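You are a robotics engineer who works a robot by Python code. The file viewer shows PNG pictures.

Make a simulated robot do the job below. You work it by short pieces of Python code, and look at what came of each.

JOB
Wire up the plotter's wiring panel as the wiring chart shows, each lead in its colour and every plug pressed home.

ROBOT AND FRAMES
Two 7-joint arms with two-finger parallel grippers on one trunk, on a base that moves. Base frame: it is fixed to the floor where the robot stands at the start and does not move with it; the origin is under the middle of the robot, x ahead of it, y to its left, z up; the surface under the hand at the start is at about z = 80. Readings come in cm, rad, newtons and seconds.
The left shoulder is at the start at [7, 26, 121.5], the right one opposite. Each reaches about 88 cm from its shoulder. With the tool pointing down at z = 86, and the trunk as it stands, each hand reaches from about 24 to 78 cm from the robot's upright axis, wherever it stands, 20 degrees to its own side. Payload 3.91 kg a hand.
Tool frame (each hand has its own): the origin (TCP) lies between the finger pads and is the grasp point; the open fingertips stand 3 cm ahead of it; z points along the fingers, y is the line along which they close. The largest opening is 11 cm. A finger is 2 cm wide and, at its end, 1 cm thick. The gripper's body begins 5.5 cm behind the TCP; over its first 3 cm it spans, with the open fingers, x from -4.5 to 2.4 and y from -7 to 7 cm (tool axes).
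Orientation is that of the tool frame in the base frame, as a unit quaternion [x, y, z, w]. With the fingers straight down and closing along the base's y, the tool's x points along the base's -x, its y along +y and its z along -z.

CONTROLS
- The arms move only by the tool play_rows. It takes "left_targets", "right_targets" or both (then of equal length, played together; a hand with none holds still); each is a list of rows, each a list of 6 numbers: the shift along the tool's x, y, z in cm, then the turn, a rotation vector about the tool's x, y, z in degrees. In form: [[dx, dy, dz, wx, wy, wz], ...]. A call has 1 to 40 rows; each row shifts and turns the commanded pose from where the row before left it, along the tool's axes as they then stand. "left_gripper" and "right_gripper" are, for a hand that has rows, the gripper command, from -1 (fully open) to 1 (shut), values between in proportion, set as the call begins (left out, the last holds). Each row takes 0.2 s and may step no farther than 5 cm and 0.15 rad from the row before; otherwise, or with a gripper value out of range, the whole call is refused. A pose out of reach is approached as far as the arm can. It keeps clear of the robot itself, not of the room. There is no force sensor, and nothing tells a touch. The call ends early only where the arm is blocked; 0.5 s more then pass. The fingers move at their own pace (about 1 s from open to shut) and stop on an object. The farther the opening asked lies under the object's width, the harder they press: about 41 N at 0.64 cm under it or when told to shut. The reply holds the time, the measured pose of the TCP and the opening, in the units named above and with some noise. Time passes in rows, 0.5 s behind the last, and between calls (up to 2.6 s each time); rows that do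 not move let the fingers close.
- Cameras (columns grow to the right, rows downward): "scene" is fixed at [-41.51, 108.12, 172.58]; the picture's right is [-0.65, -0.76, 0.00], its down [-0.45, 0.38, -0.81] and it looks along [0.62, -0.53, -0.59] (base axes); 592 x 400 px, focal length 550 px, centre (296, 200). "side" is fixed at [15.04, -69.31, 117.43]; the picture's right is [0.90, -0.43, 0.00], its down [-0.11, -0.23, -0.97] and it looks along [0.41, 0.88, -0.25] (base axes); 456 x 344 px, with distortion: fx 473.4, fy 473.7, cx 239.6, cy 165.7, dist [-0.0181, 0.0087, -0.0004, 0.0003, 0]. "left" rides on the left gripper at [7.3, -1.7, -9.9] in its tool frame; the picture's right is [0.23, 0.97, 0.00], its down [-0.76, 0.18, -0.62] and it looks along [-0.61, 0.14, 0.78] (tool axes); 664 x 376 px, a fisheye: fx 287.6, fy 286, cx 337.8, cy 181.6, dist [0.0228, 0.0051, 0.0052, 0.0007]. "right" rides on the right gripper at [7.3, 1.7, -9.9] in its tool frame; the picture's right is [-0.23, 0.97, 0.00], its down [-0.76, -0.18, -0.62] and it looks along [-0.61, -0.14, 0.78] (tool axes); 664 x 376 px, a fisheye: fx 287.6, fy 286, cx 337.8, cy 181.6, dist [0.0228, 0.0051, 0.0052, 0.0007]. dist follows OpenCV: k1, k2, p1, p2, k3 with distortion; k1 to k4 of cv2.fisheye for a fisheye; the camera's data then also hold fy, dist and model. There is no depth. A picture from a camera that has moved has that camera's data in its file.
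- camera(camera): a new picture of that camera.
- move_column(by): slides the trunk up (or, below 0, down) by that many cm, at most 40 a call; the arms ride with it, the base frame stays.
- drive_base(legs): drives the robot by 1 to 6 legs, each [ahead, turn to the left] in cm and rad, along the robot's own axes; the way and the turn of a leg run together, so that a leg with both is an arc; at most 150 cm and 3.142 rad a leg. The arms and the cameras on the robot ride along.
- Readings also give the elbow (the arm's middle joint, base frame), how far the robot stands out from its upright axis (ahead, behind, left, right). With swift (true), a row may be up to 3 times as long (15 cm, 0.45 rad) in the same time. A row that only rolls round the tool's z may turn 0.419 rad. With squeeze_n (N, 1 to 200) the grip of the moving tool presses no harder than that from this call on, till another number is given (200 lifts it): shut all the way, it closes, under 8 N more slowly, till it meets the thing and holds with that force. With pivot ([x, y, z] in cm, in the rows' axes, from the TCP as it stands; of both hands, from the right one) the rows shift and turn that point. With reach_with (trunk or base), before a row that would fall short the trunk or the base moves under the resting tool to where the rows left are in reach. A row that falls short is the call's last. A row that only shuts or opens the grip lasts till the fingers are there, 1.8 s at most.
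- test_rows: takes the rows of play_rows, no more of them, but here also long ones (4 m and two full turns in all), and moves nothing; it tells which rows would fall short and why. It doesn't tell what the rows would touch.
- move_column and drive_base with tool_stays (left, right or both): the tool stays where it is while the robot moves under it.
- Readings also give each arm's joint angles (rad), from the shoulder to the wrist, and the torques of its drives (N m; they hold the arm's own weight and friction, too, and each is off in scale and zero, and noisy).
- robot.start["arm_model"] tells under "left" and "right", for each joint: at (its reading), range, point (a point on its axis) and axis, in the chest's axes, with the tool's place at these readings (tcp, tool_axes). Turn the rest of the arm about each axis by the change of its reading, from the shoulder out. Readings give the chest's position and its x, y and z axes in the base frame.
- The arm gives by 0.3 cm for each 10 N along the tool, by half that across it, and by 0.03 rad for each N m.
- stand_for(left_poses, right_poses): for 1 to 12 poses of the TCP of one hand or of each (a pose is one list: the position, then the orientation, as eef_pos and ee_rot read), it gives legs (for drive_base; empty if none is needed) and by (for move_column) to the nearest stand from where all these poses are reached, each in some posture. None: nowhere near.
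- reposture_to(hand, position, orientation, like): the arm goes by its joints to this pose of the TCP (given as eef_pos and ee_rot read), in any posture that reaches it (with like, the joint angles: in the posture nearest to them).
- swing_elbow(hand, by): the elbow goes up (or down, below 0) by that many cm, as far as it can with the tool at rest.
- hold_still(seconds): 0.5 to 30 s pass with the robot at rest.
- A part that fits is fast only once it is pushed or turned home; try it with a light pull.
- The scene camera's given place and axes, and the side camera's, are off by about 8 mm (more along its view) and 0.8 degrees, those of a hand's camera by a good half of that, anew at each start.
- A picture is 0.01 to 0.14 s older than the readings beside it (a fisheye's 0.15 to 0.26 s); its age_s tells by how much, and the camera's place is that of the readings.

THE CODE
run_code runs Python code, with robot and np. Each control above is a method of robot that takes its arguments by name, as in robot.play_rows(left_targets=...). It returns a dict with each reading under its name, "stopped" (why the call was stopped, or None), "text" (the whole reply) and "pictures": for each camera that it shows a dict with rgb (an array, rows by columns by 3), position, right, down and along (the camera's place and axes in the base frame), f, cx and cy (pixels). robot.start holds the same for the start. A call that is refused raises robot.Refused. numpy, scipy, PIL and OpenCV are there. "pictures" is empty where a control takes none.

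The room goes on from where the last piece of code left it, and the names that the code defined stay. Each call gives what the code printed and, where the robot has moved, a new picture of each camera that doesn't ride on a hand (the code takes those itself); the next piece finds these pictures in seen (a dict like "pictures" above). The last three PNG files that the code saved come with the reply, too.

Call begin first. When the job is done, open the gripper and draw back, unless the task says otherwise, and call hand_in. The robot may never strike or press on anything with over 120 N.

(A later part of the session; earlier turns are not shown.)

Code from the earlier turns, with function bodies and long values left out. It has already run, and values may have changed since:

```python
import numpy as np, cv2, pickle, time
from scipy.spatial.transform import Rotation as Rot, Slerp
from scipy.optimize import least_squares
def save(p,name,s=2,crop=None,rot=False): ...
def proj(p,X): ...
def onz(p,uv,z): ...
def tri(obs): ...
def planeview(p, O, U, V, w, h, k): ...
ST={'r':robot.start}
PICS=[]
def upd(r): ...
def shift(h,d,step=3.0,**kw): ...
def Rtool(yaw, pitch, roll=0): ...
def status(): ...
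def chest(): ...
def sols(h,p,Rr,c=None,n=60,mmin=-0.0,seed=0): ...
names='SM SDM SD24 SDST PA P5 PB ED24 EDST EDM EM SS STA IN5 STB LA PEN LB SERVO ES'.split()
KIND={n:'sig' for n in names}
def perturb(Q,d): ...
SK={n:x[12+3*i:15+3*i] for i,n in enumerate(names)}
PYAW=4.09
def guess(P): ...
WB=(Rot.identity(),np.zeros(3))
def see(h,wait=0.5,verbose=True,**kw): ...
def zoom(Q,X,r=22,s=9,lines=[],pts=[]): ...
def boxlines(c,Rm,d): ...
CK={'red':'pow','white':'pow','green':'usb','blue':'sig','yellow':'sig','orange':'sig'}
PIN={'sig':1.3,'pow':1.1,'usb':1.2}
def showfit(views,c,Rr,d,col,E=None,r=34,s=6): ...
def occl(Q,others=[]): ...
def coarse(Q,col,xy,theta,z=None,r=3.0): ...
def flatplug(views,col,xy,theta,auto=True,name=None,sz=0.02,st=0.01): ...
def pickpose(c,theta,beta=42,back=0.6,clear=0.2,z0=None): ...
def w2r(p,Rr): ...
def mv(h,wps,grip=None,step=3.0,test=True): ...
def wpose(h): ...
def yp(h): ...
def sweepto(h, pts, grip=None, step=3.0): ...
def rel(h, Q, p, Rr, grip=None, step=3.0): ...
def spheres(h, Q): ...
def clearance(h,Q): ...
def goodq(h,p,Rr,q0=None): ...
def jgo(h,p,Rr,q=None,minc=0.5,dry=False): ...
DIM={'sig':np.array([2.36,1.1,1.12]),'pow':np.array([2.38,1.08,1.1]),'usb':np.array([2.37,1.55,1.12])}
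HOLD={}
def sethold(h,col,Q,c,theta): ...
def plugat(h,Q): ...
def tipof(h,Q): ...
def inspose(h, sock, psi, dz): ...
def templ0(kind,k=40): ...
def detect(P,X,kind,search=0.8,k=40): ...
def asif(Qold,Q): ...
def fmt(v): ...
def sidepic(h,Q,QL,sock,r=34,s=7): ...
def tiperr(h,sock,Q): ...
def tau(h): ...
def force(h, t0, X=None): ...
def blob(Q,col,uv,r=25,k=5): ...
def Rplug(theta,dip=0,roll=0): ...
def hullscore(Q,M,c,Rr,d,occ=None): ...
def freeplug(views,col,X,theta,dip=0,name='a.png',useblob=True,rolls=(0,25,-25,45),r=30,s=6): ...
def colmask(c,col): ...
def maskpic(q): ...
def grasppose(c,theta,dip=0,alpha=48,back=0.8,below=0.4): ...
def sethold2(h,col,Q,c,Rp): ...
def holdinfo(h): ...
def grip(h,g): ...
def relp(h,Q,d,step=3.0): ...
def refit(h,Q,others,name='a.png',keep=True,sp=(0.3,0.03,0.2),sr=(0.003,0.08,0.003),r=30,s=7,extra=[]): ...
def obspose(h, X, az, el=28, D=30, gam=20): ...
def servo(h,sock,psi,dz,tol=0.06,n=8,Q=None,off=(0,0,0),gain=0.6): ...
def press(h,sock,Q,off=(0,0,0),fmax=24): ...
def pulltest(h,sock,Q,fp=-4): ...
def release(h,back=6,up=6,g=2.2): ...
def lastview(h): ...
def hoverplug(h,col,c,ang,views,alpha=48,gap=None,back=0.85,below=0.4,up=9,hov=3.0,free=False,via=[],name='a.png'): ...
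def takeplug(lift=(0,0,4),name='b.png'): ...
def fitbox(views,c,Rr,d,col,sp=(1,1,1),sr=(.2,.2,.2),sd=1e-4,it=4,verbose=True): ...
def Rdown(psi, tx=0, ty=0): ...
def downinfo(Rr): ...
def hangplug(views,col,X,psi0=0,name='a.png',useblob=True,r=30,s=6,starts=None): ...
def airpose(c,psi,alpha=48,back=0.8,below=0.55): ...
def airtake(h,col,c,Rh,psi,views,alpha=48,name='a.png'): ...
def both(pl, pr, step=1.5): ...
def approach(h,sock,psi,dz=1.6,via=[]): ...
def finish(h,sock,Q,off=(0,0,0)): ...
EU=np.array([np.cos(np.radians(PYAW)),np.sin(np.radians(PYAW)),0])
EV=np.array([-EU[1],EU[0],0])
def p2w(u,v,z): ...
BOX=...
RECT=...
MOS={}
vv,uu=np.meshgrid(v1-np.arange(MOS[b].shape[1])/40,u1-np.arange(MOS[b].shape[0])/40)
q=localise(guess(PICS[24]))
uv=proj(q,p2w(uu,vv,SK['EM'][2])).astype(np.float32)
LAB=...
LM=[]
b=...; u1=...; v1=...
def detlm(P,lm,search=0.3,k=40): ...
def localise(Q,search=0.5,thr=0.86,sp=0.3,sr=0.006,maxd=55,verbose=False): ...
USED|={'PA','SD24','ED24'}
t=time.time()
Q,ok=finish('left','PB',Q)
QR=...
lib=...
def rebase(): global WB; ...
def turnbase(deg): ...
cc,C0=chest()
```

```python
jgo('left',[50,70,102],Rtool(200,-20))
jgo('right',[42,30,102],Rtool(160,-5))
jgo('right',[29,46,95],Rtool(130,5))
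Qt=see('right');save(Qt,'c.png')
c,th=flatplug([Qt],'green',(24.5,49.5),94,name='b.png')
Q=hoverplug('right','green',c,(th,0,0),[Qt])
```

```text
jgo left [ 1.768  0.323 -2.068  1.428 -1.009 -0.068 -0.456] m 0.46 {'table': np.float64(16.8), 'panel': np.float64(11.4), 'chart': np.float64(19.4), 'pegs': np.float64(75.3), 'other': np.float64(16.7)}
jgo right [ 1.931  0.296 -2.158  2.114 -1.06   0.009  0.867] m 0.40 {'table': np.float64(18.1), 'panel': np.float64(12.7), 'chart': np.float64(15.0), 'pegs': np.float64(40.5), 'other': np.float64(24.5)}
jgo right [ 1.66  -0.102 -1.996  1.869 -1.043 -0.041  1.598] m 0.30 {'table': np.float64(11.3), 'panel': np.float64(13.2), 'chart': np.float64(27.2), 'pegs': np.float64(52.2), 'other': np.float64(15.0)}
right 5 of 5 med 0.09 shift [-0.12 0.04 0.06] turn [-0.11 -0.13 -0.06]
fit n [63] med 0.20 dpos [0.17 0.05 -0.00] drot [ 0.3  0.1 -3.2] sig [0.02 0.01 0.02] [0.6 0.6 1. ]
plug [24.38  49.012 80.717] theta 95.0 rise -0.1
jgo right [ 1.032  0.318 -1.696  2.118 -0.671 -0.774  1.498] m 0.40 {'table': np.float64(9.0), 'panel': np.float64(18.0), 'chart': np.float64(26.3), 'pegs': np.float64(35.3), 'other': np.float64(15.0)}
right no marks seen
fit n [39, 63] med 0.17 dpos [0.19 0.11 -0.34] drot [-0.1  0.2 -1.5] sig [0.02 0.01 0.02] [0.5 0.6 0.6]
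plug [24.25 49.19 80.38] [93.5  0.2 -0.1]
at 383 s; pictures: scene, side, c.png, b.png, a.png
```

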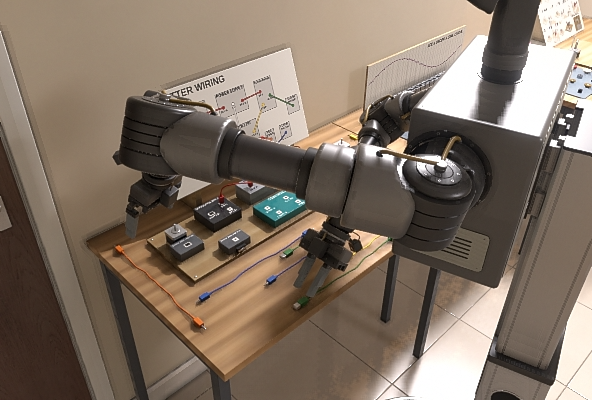

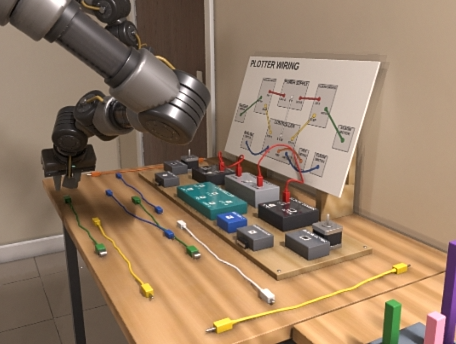

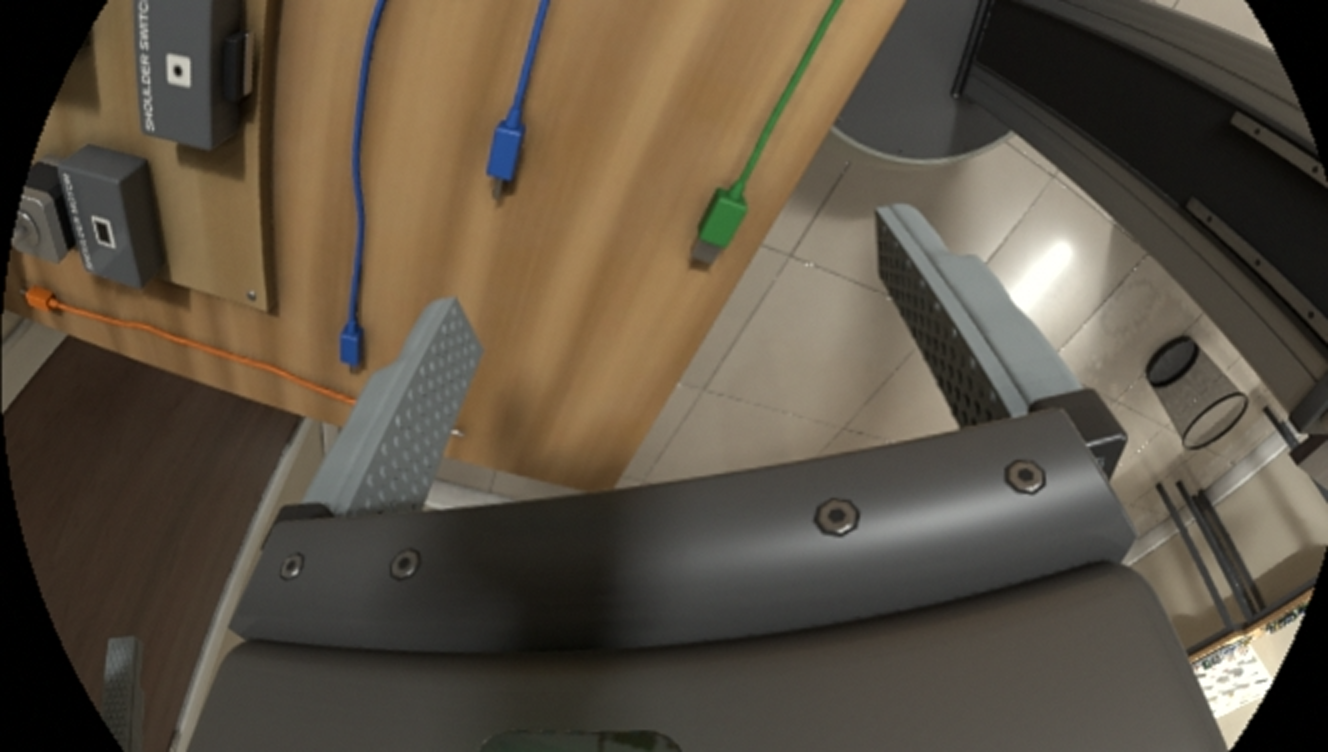

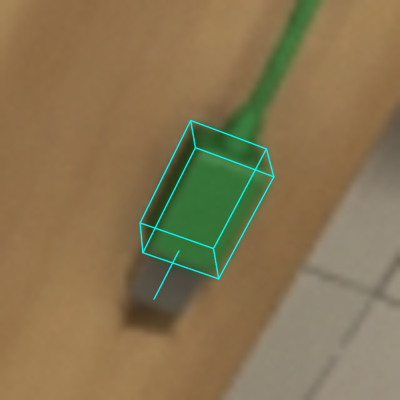

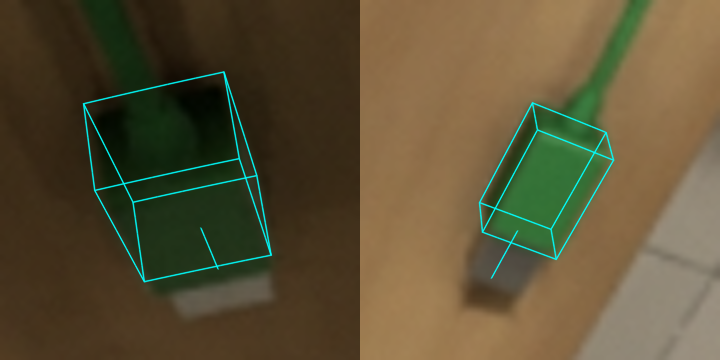

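```python
src=open('lib10.py').read().replace('ok&=nn>22','ok&=nn>12');i=src.index('def edgepts');j=src.index('def fitbox');exec(src[i:j]);open('lib10.py','w').write(src)
src=open('lib23.py').read().replace("sp=(.3,.3,.25),sr=(.2,.1,.1) if free","sp=(.2,.2,.15 if free else .02),sr=(.2,.1,.1) if free");exec(src);open('lib23.py','w').write(src)
V=[(q,occl(q)) for q in (Q,Qt)];save(showfit(V,c,Rplug(th),DIM['usb'],'green',r=36,s=5),'b.png',1)
Q=hoverplug('right','green',c,(th,0,0),[Qt],up=0)
```

```text
right no marks seen
fit n [53, 63] med 0.23 dpos [-0.00 0.00 -0.02] drot [-0.1  0.1 -0.5] sig [0.02 0.01 0.01] [0.5 0.5 0.6]
plug [24.38 49.01 80.69] [94.5  0.1 -0.1]
at 385 s; pictures: scene, side, b.png, a.png
```

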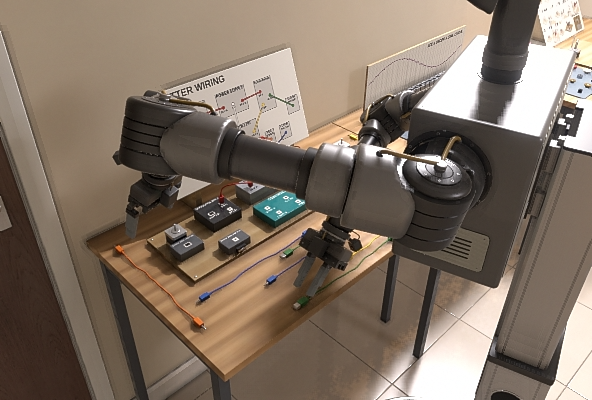

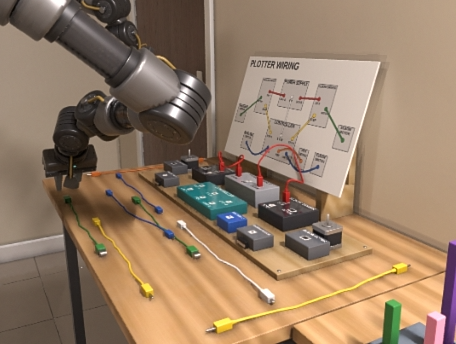

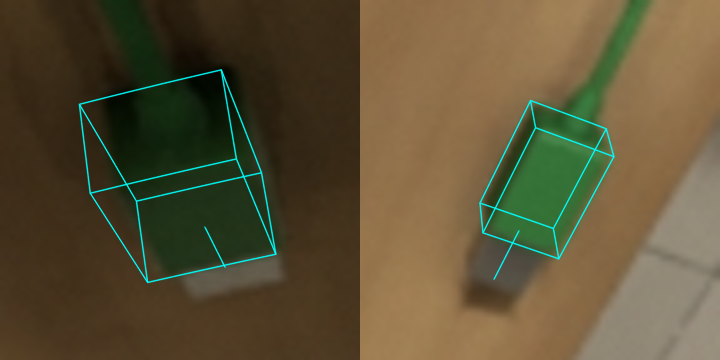

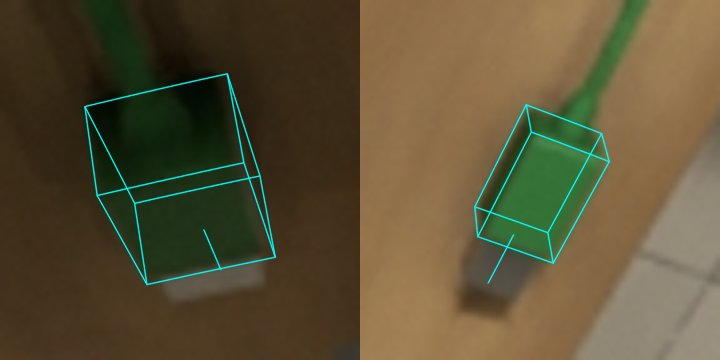

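```python
Qu=takeplug()
sweepto('right',[([28,38,95],105,35),([32,28,106],125,15),([38,26,114],150,-5)],step=2)
save(robot.camera(camera='side')['pictures']['side'],'a.png',2)
sweepto('right',[([45,34,121],180,-22),([47,44,121],186,-25)],step=1.5)
upd(robot.hold_still(seconds=3));status()
QR=see('right');save(QR,'c.png')
```

```text
at grasp [0.07 0.06 -0.09]
gap 1.35
hold [0.06 -0.01 3.07] alpha 48.1 back 0.80 below 0.52, finger to face 0.51
gap 1.35
left [ 49.93  69.93 101.88] z [ 0.321  0.117 -0.94 ] x [0.882 0.323 0.342] gap 10.96 q [1.735, 0.33, -2.035, 1.421, -1.026, -0.098, -0.473] elb [22.66, 78.38, 135.34]
right [ 47.07  44.03 121.25] z [ 0.42   0.043 -0.906] x [0.902 0.091 0.422] gap 1.36 q [2.246, 0.01, -1.995, 1.778, -1.216, 0.18, 0.396] elb [37.73, 20.66, 153.24]
t 402.0 chest [-5.5, 29.62, 130.57] base [-5.65, 29.43, 0.353]
right 31 of 31 med 0.07 shift [-0.15 0.07 -0.05] turn [-0.02 -0.20 0.09]
at 403 s; pictures: scene, side, b.png, a.png, c.png
```

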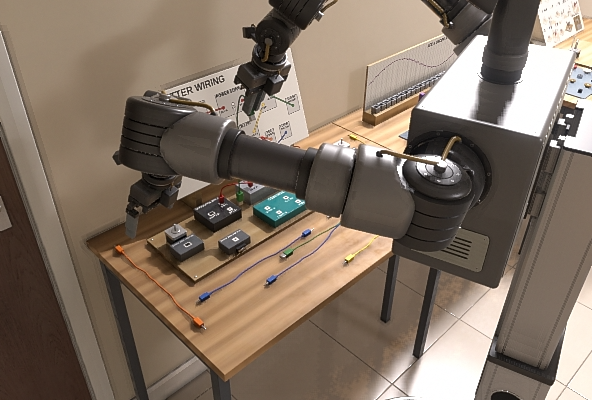

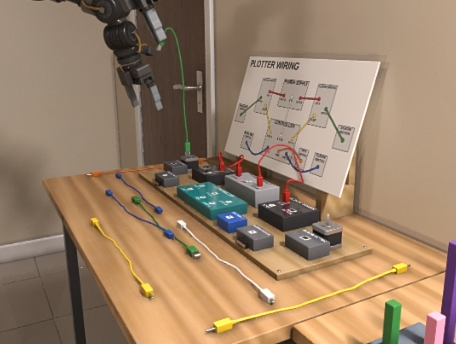

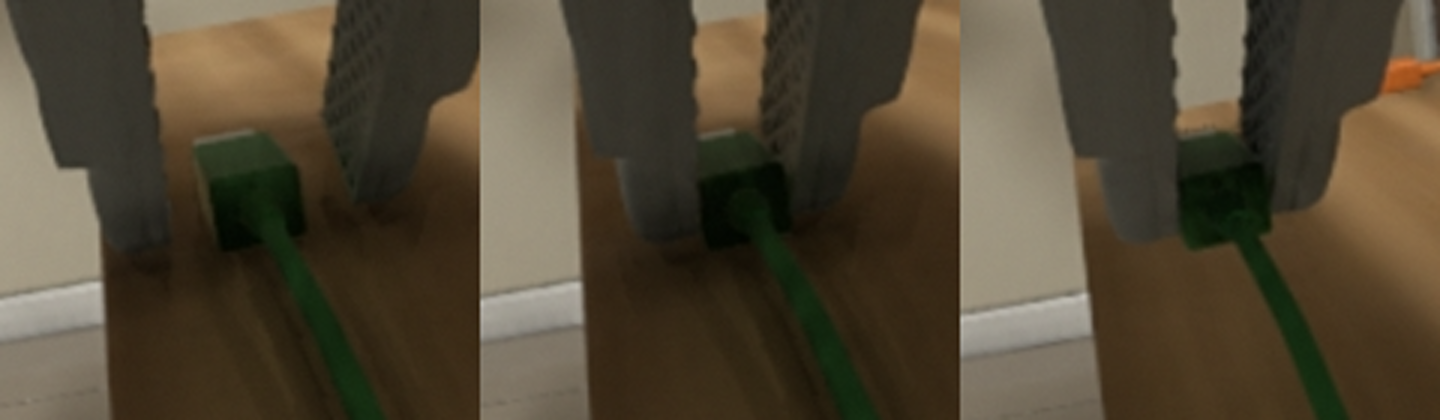

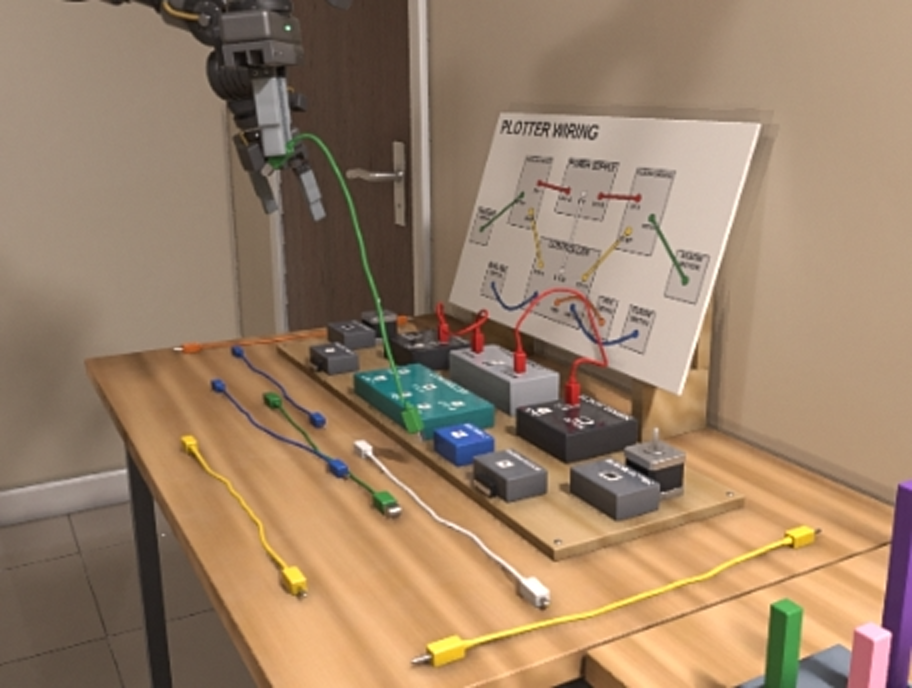

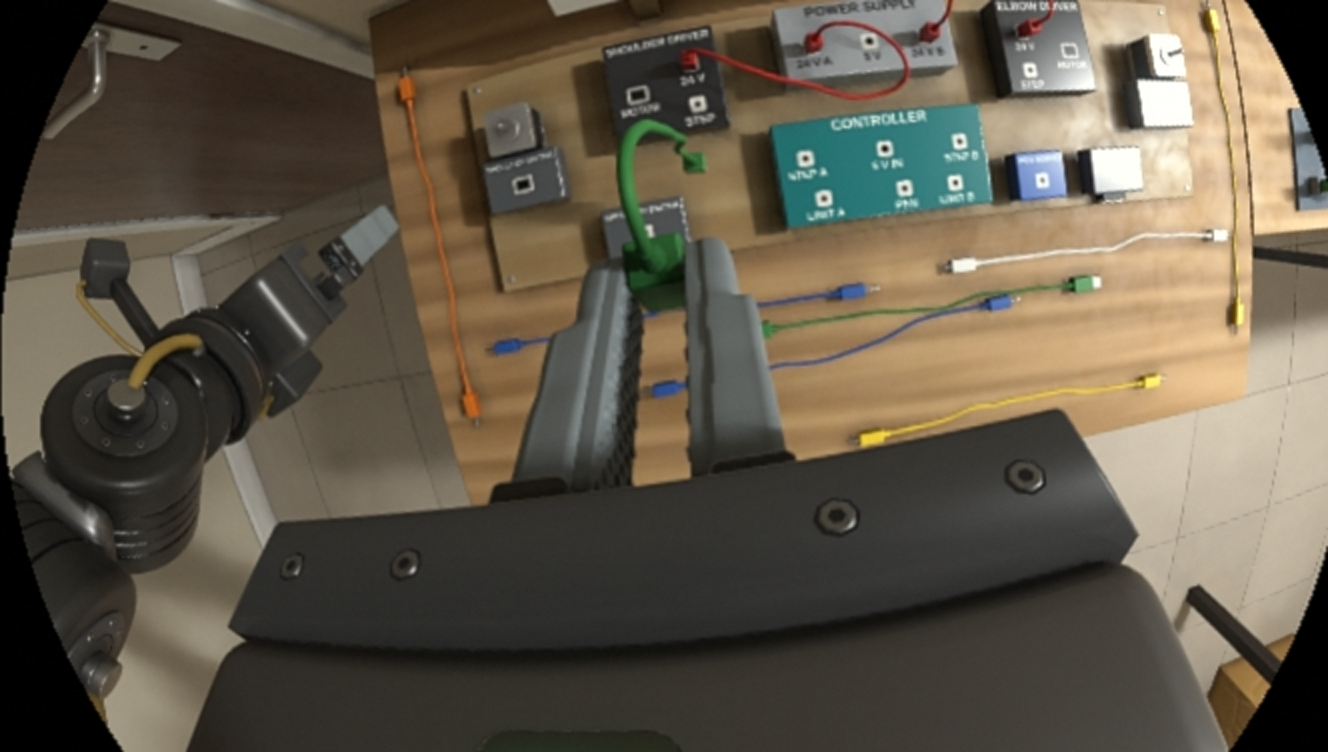

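```python
X=onz(QR,(694/2,161/2),92);print(X)
jgo('left',*obspose('left',X,-75,el=15,D=27,gam=22))
Q1=see('left',wait=1.5);save(Q1,'c.png',rot=True)
X,e=tri([(Q1,blob(Q1,'green',proj(Q1,X),r=30)),(QR,(694/2,161/2))]);print(X,e)
grip('left',3.4)
jgo('left',X+[-7,3,2.5],Rtool(170,-48),minc=-1)
Q2=see('left',wait=1.5);save(Q2,'b.png')
c,Rh=hangplug([Q2,Q1],'green',X,-10,useblob=False,r=30,s=7)
```

```text
[54.166 44.483 92.   ]
jgo left [ 1.406  0.383 -1.769  1.054 -0.637  0.72   0.834] m 0.78 {'table': np.float64(15.2), 'panel': np.float64(9.8), 'chart': np.float64(18.7), 'pegs': np.float64(83.5), 'other': np.float64(10.3)}
left 15 of 16 med 0.10 shift [0.01 -0.07 0.08] turn [-0.11 -0.05 -0.09]
[54.171 44.49  91.769] [array([0.2, 0.1]), array([0. , 0.1])]
jgo left [ 1.053  0.316 -1.514  1.779 -0.583 -0.995 -1.373] m 0.72 {'table': np.float64(8.5), 'panel': np.float64(3.1), 'chart': np.float64(15.4), 'pegs': np.float64(69.7), 'other': np.float64(10.3)}
left 26 of 27 med 0.09 shift [0.04 0.06 0.08] turn [-0.04 0.07 0.01]
fit n [64, 63] med 0.38 dpos [0.05 -0.03 0.04] drot [ 6.3 -0.8 -1. ] sig [0.02 0.01 0.02] [1.3 0.9 0.6]
plug [54.08 44.52 91.97] psi,lean [-7.  -3.2 -0.8] coarse [-1. -2. -0.]
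at 411 s; pictures: scene, side, c.png, b.png, a.png
```

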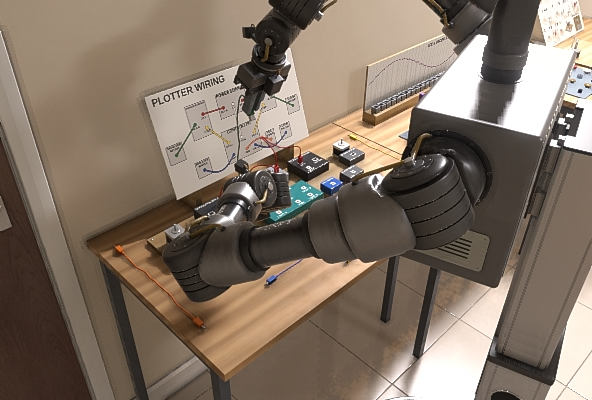

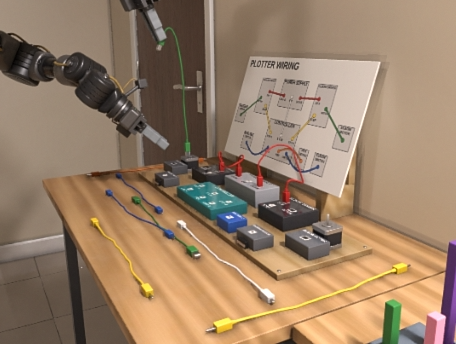

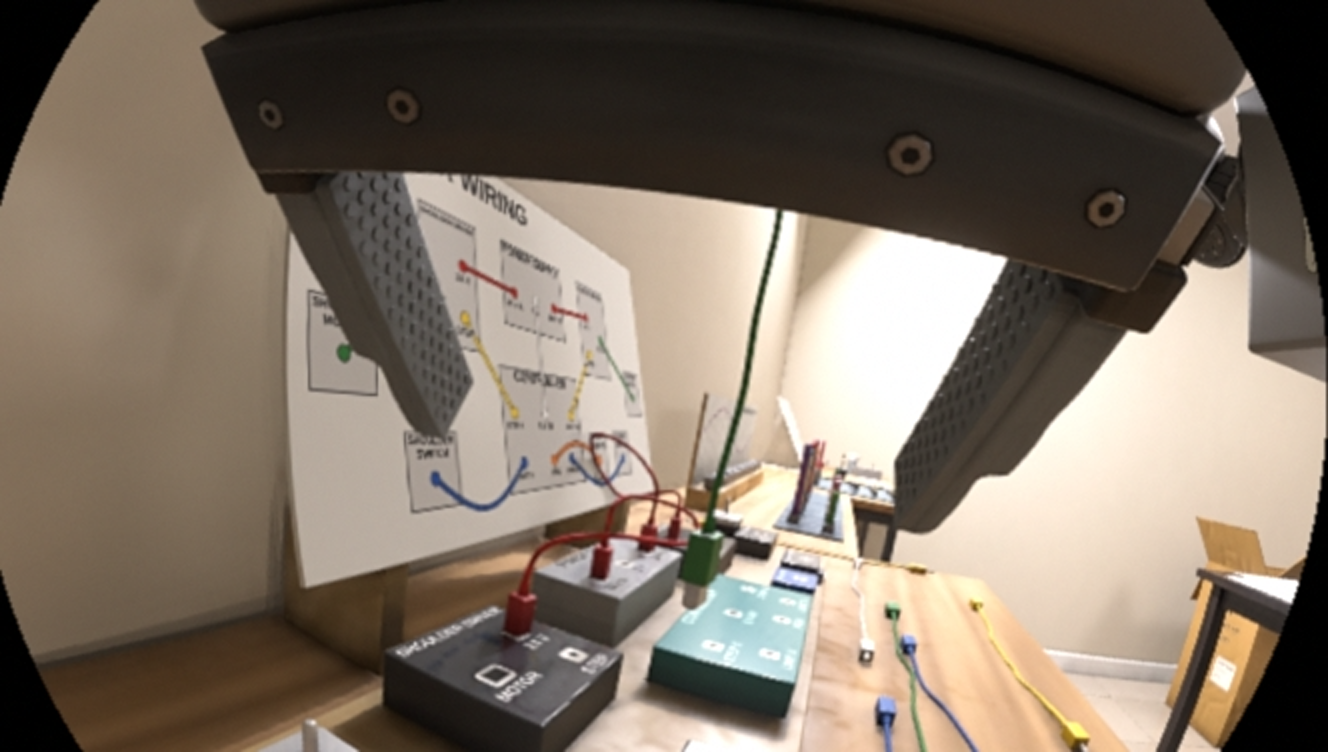

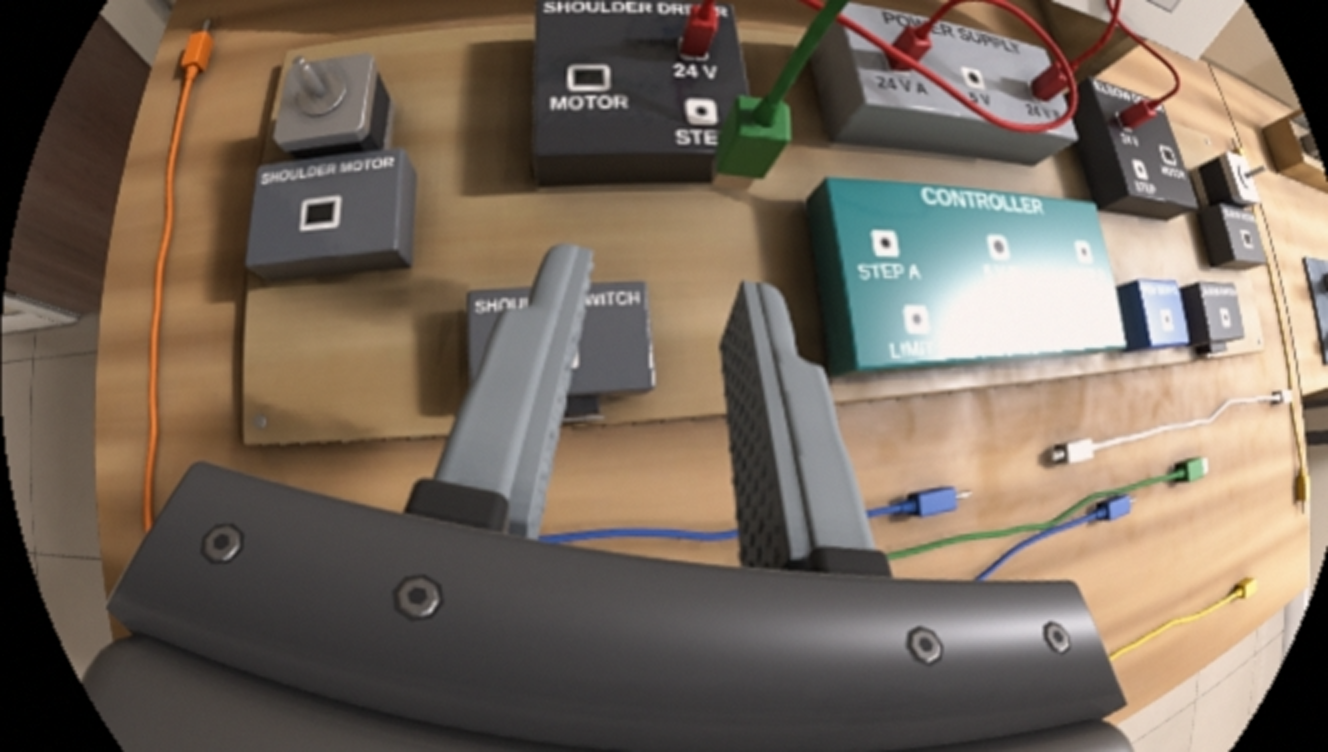

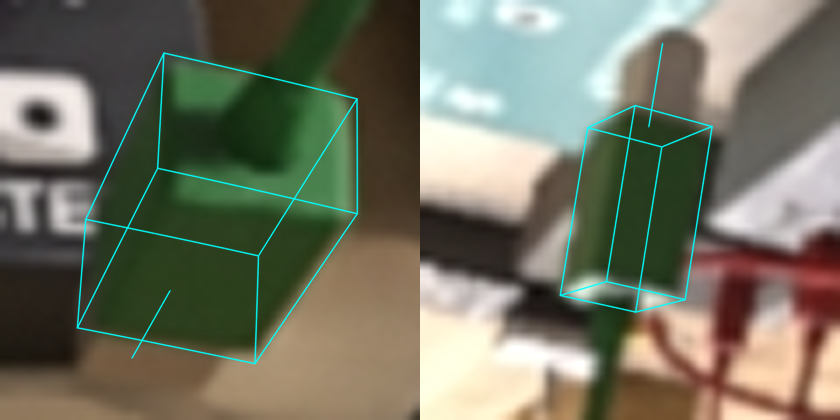

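```python
DIM['usb']=np.array([2.38,1.43,1.1]);PIN['usb']=1.25
Qg=airtake('left','green',c,Rh,-7,[Q1],name='c.png')
both([([52,50,99],172,-45),([52,58,100],172,-45),([52,64,98],170,-45)],[([49,43,121],186,-28),([53,42,113],186,-38),([56,45,98],186,-48)])
Q=see('right');QL=see('left',wait=0);save(Q,'b.png');status()
refit('right',Q,[QL])
```

```text
left 29 of 29 med 0.10 shift [-0.01 0.01 -0.03] turn [0.09 -0.04 0.03]
fit n [62] med 0.18 dpos [-0.01 0.03 0.02] drot [-6.6 -1.6 -0.8] sig [0.05 0.01 0.03] [1.3 0.9 0.5]
plug [54.06 44.49 91.98] [-0.4 -4.7 -2.1]
at grasp [0.02 0.02 -0.00]
gap 1.41
hold [-0.04 0.00 3.04] alpha 53.0 back 0.89 below 0.54, finger to face 0.50
right 22 of 23 med 0.11 shift [-0.09 0.06 -0.04] turn [0.05 -0.17 0.12]
left 18 of 18 med 0.12 shift [0.06 -0.05 0.01] turn [-0.03 0.03 -0.10]
left [51.97 64.07 97.8 ] z [ 0.697 -0.129 -0.705] x [ 0.695 -0.119  0.709] gap 1.41 q [1.127, 0.545, -1.307, 1.607, -0.742, -0.597, -1.511] elb [14.89, 83.38, 116.25]
right [56.07 44.76 98.29] z [ 0.737  0.077 -0.671] x [0.667 0.071 0.741] gap 1.36 q [1.689, -0.101, -2.251, 1.538, -1.183, -0.648, 0.41] elb [42.62, 26.49, 132.77]
t 423.1 chest [-5.47, 29.61, 130.1] base [-5.65, 29.43, 0.353]
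fit n [13, 12] med 0.16 dpos [-0.17 0.02 -0.07] drot [ 0.  -0.3 -0. ] sig [0.03 0.01 0.02] [0.2 1.1 0.2]
hold [0.23 0.02 3.01] alpha 48.4 back 0.63 below 0.45, finger to face 0.33
at 423 s; pictures: scene, side, c.png, b.png, a.png
```

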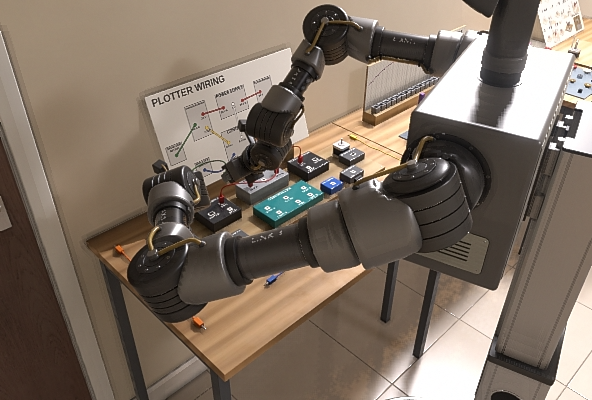

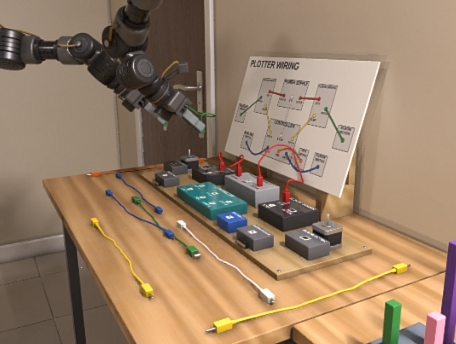

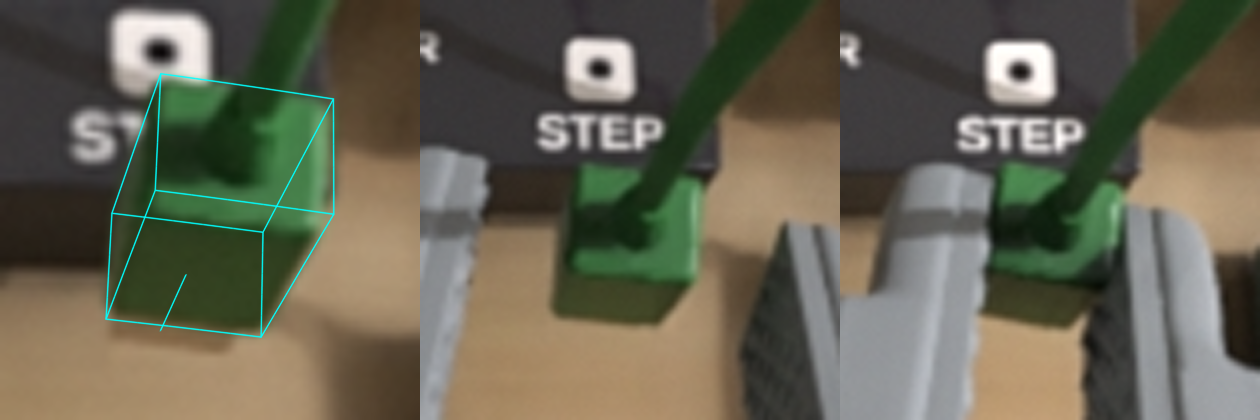

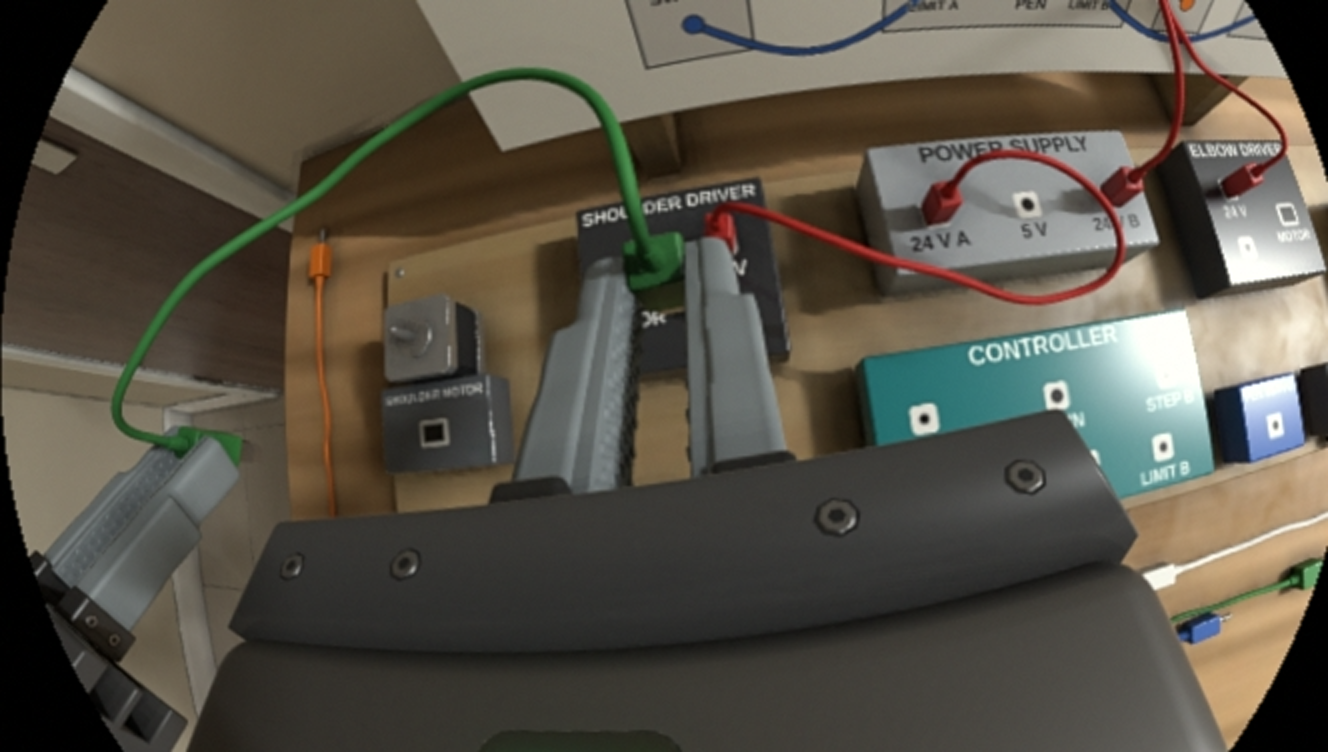

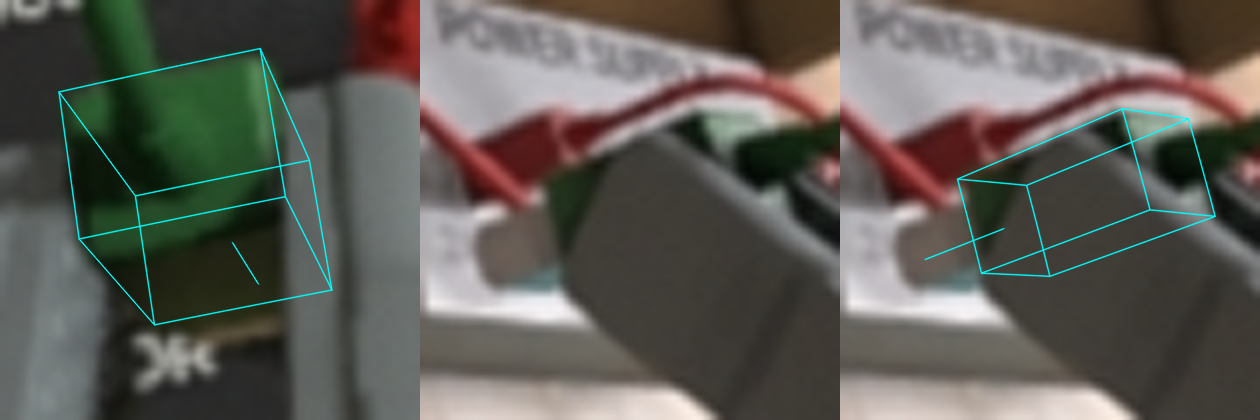

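```python
both([([54,66,96],166,-45)],[([57,47,95],184,-48)])
Q=approach('right','SDM',PYAW);status()
```

```text
right 12 of 12 med 0.10 shift [0.02 0.01 -0.05] turn [0.01 -0.25 0.03]
left 10 of 10 med 0.08 shift [0.02 -0.11 0.03] turn [-0.04 -0.01 -0.03]
fit n [19, 14] med 0.45 dpos [-0.04 0.00 0.15] drot [ 0. -9.  0.] sig [0.06 0.01 0.02] [0.2 1.  0.2]
hold [0.17 0.02 2.87] alpha 57.4 back 0.67 below 0.50, finger to face 0.18
 servo [0.60 -0.01 -1.03] 9.0 deg 12
 servo [-0.03 0.02 -0.07] 0.4 deg 11
left 8 of 8 med 0.07 shift [-0.02 -0.12 0.06] turn [-0.02 -0.06 -0.01]
left [54.02 65.91 96.04] z [ 0.688 -0.167 -0.706] x [ 0.685 -0.169  0.708] gap 1.36 q [1.129, 0.532, -1.332, 1.461, -0.672, -0.457, -1.66] elb [15.28, 82.85, 116.0]
right [58.75 48.74 88.77] z [ 0.84   0.055 -0.539] x [0.537 0.043 0.842] gap 1.36 q [1.319, -0.154, -2.133, 1.04, -0.993, -0.967, -0.014] elb [40.36, 28.03, 119.25]
t 427.4 chest [-5.57, 29.66, 130.1] base [-5.65, 29.43, 0.353]
at 427 s; pictures: scene, side, b.png, a.png
```

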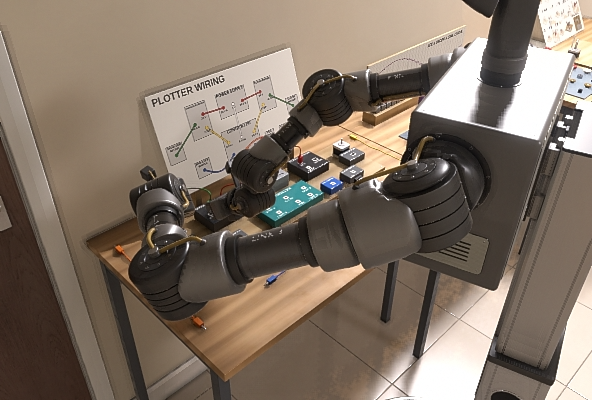

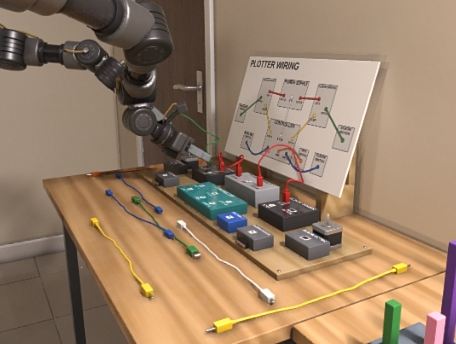

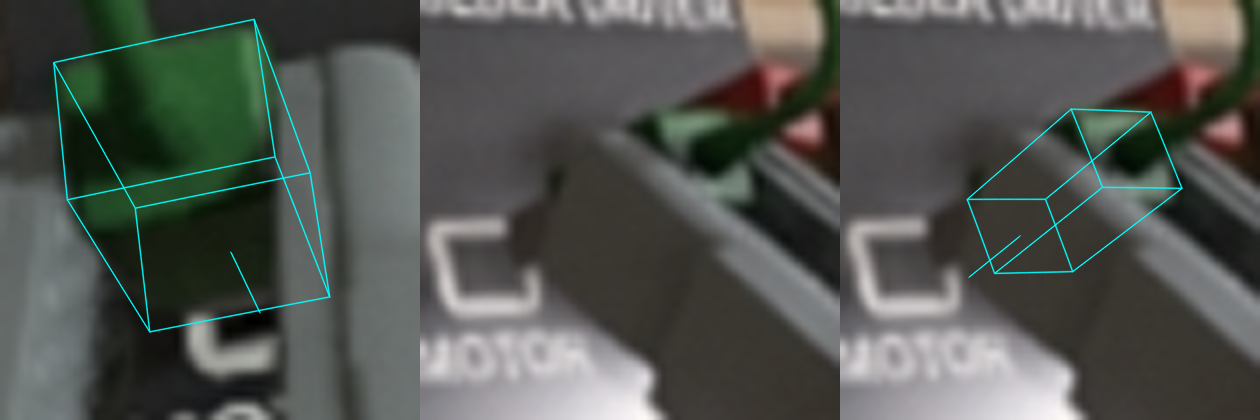

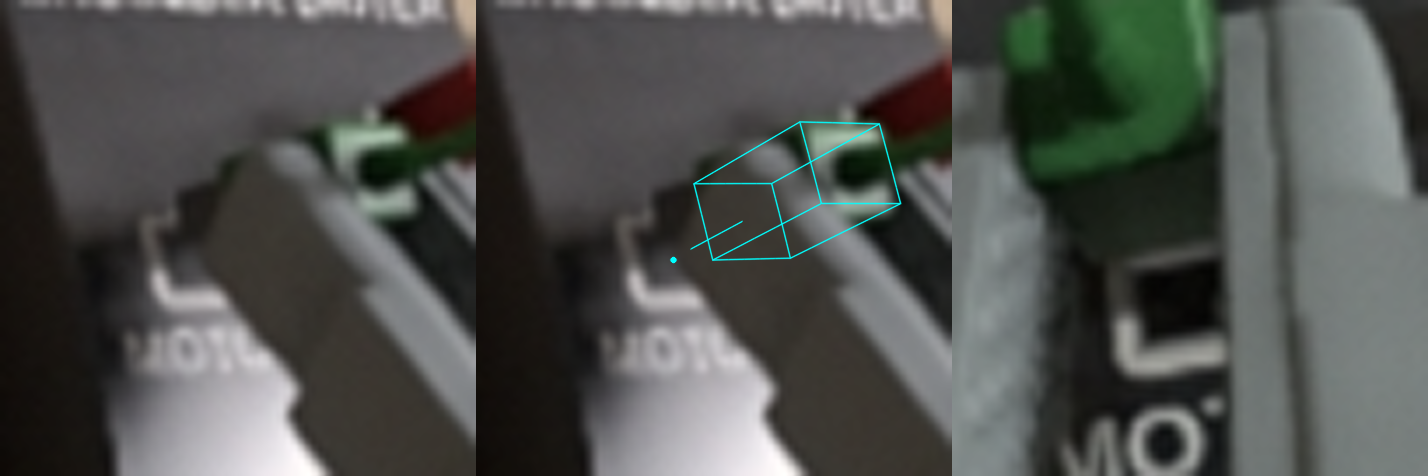

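```python
def sethand(h,c,alpha):
    a=np.radians(alpha);v=np.array([-np.sin(a),0,np.cos(a)]);HOLD[h]['c']=np.array(c,float);HOLD[h]['R']=Rot.from_matrix(np.stack([v,[0,1,0],np.cross(v,[0,1,0])],1));holdinfo(h)
def approach(h,sock,psi,dz=1.6,via=[],fit=False):
    p,Rr=inspose(h,sock,psi,dz);mv(h,via+[(p,Rr)],step=1.5)
    o='left' if h=='right' else 'right'
    Q=see(h)
    if fit: QO=see(o,wait=0);refit(h,Q,[QO],name='b.png')
    Q=servo(h,sock,psi,0.35,Q=Q);QO=see(o,wait=0);save(sidepic(h,Q,QO,sock),'a.png',1);return Q
def sidepic(h,Q,QL,sock,r=34,s=7):
    c,Rr=plugat(h,Q);k=CK[HOLD[h]['col']];d=DIM[k];pd={'usb':(1.2,.8),'pow':(.5,.5),'sig':(.3,.3)}[k]
    L=boxlines(c,Rr.as_matrix(),d)+boxlines(c+Rr.apply([1.2+PIN[k]/2,0,0]),Rr.as_matrix(),[PIN[k],*pd])
    X=SK[sock]+[0,0,1.0];a=zoom(QL,X,r,s);b=zoom(QL,X,r,s,L,[SK[sock]])
    if QL['down'][2]>0: a,b=a[::-1,::-1],b[::-1,::-1]
    return np.hstack([a,b,zoom(Q,c+Rr.apply([1,0,0]),r,s,L[:12])])
shift('right',[0,0,1.2])
sethand('right',[0.21,0.0,3.02],48.3)
Q=approach('right','SDM',PYAW)
```

```text
hold [0.21 0.00 3.02] alpha 48.3 back 0.65 below 0.46, finger to face 0.36
right 13 of 13 med 0.11 shift [-0.03 0.08 0.04] turn [0.01 -0.25 -0.02]
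 servo [-0.12 0.04 -1.32] 0.2 deg 13
 servo [0.07 0.02 0.03] 0.2 deg 12
 servo [0.05 0.02 0.02] 0.2 deg 12
left 10 of 10 med 0.06 shift [0.03 -0.09 0.04] turn [-0.06 0.02 -0.04]
at 431 s; pictures: scene, side, a.png
```

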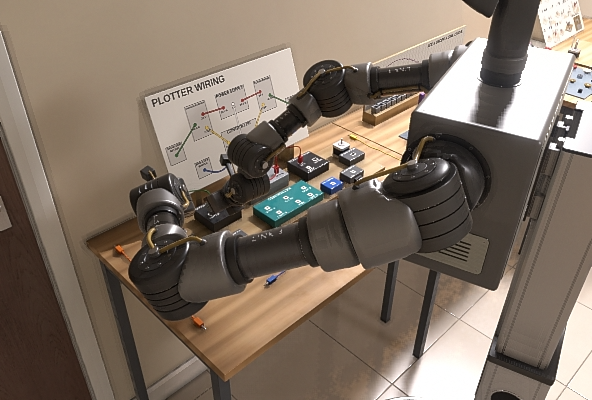

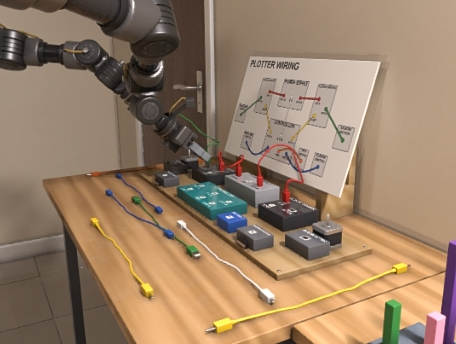

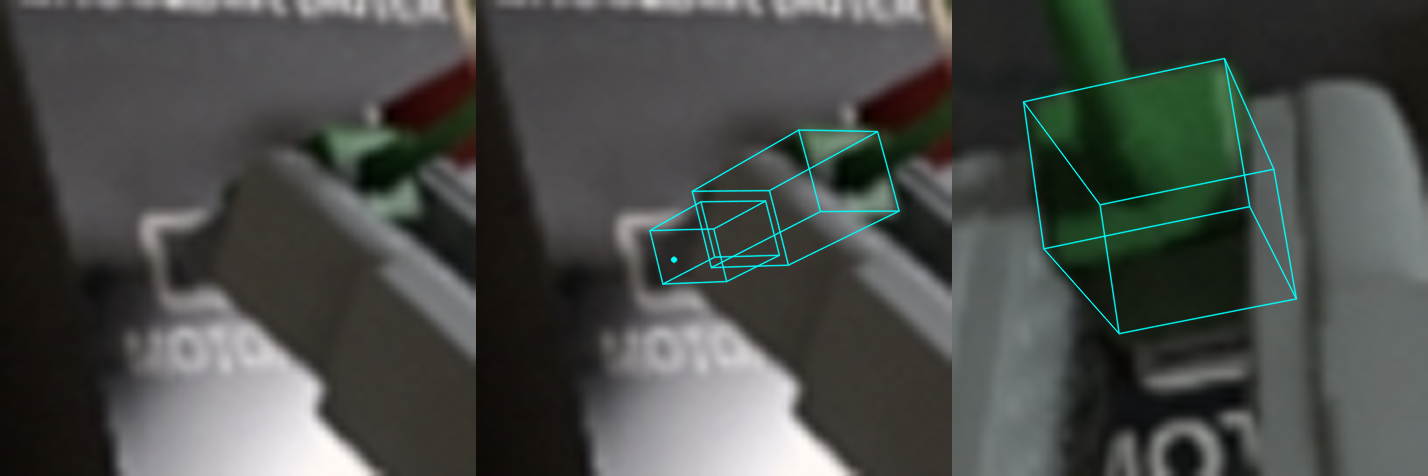

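```python
DIM['usb']=np.array([2.38,1.43,1.17])
Q,ok=finish('right','SDM',Q,off=(0.04,0,0))
```

```text
press [-0.04 0.00 0.10] F [-0.1  0.2 -0.4] 1.36 11
 press [0.07 0.07 -0.13] F [-0.1 -0.9  0.8] 1.36 12
 press [0.07 0.03 -0.27] F [1.  0.  4.5] 1.36 12
 press [0.07 0.03 -0.58] F [ 0.1 -1.4  7. ] 1.36 14
 press [0.07 0.02 -0.70] F [ 0.5 -0.3 11.1] 1.36 12
 press [0.08 0.03 -0.81] F [-1.6 -2.9 16.6] 1.36 13
 press [0.07 0.04 -1.20] F [-1.3 -3.5 14.2] 1.36 14
 press [0.08 0.03 -1.26] F [ 0.1 -1.5 19.4] 1.36 14
 press [0.08 0.03 -1.26] F [-1.1 -2.4 30.3] 1.36 12
left 7 of 7 med 0.14 shift [-0.04 -0.06 0.03] turn [-0.06 -0.05 -0.04]
 pull [0.08 0.03 -1.26] F [-0.4 -0.4 13.6]
 pull [0.07 0.03 -1.25] F [ 1.6  1.2 -0. ]
 pull [0.07 0.03 -1.25] F [ 2.6  2.5 -9. ]
HOME
at 444 s; pictures: scene, side, a.png
```

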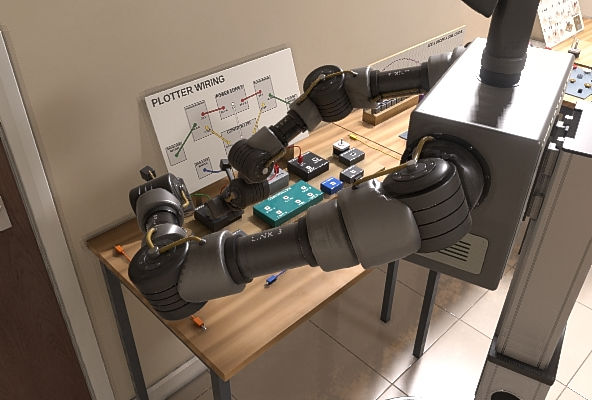

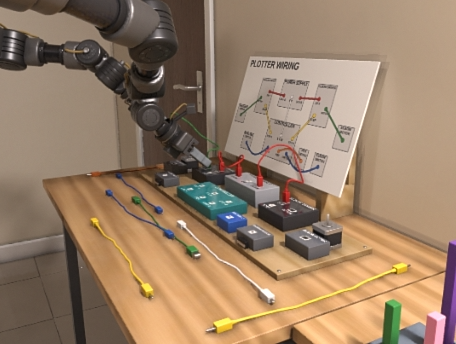

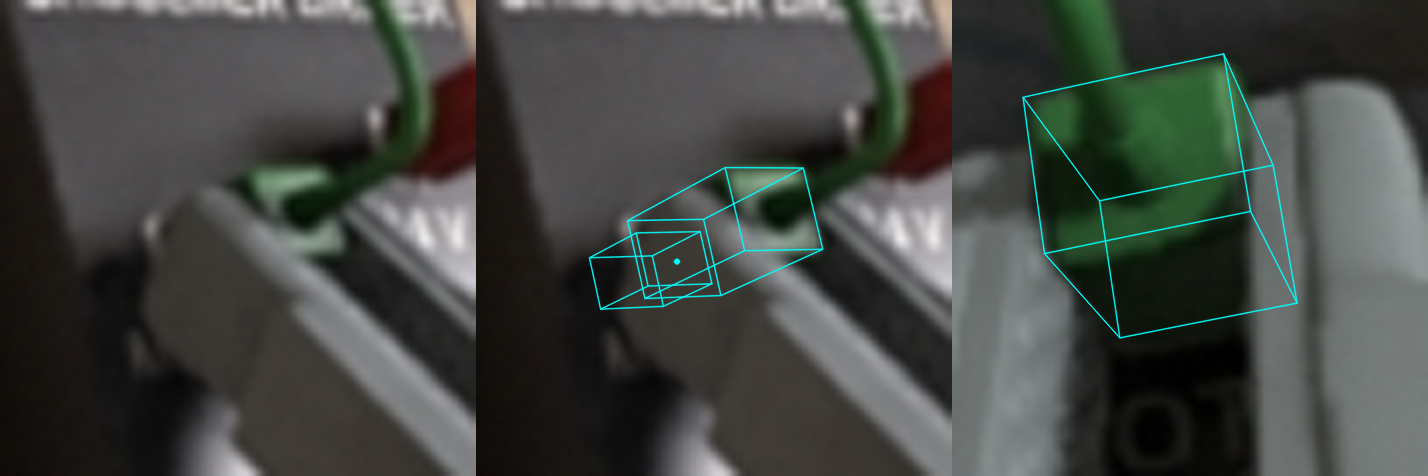

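```python
USED.add('SDM');release('right',back=6,up=6)
jgo('right',[48,38,101],Rtool(150,-10))
grip('right',11)
jgo('right',*obspose('right',SK['SM']+[0,0,3],82,el=26,D=33))
p,Rr=inspose('left','SM',PYAW,4);mv('left',[(p+[-1,0,2],Rr),(p,Rr)],step=1.5)
Q=see('left');QR=see('right',wait=0);save(QR,'c.png',rot=True);save(Q,'b.png')
refit('left',Q,[QR],extra=[HOLD['left']['Qu']])
```

```text
jgo right [ 1.885  0.077 -2.183  1.707 -1.092  0.128  0.891] m 0.37 {'table': np.float64(14.5), 'panel': np.float64(9.1), 'chart': np.float64(13.1), 'pegs': np.float64(57.0), 'other': np.float64(3.8)}
jgo right [ 1.382  0.59  -1.658  1.655 -0.618 -0.111  1.438] m 0.85 {'table': np.float64(14.8), 'panel': np.float64(9.5), 'chart': np.float64(12.4), 'pegs': np.float64(33.5), 'other': np.float64(13.3)}
left 19 of 19 med 0.14 shift [0.04 0.03 0.04] turn [-0.02 -0.06 0.01]
right 6 of 6 med 0.06 shift [0.09 0.06 -0.09] turn [0.10 -0.04 0.16]
fit n [16, 20, 9] med 0.30 dpos [-0.07 -0.02 -0.02] drot [0.  3.7 0. ] sig [0.04 0.02 0.02] [0.2 0.6 0.2]
hold [0.03 -0.02 3.02] alpha 49.2 back 0.79 below 0.57, finger to face 0.48
at 454 s; pictures: scene, side, c.png, b.png, a.png
```

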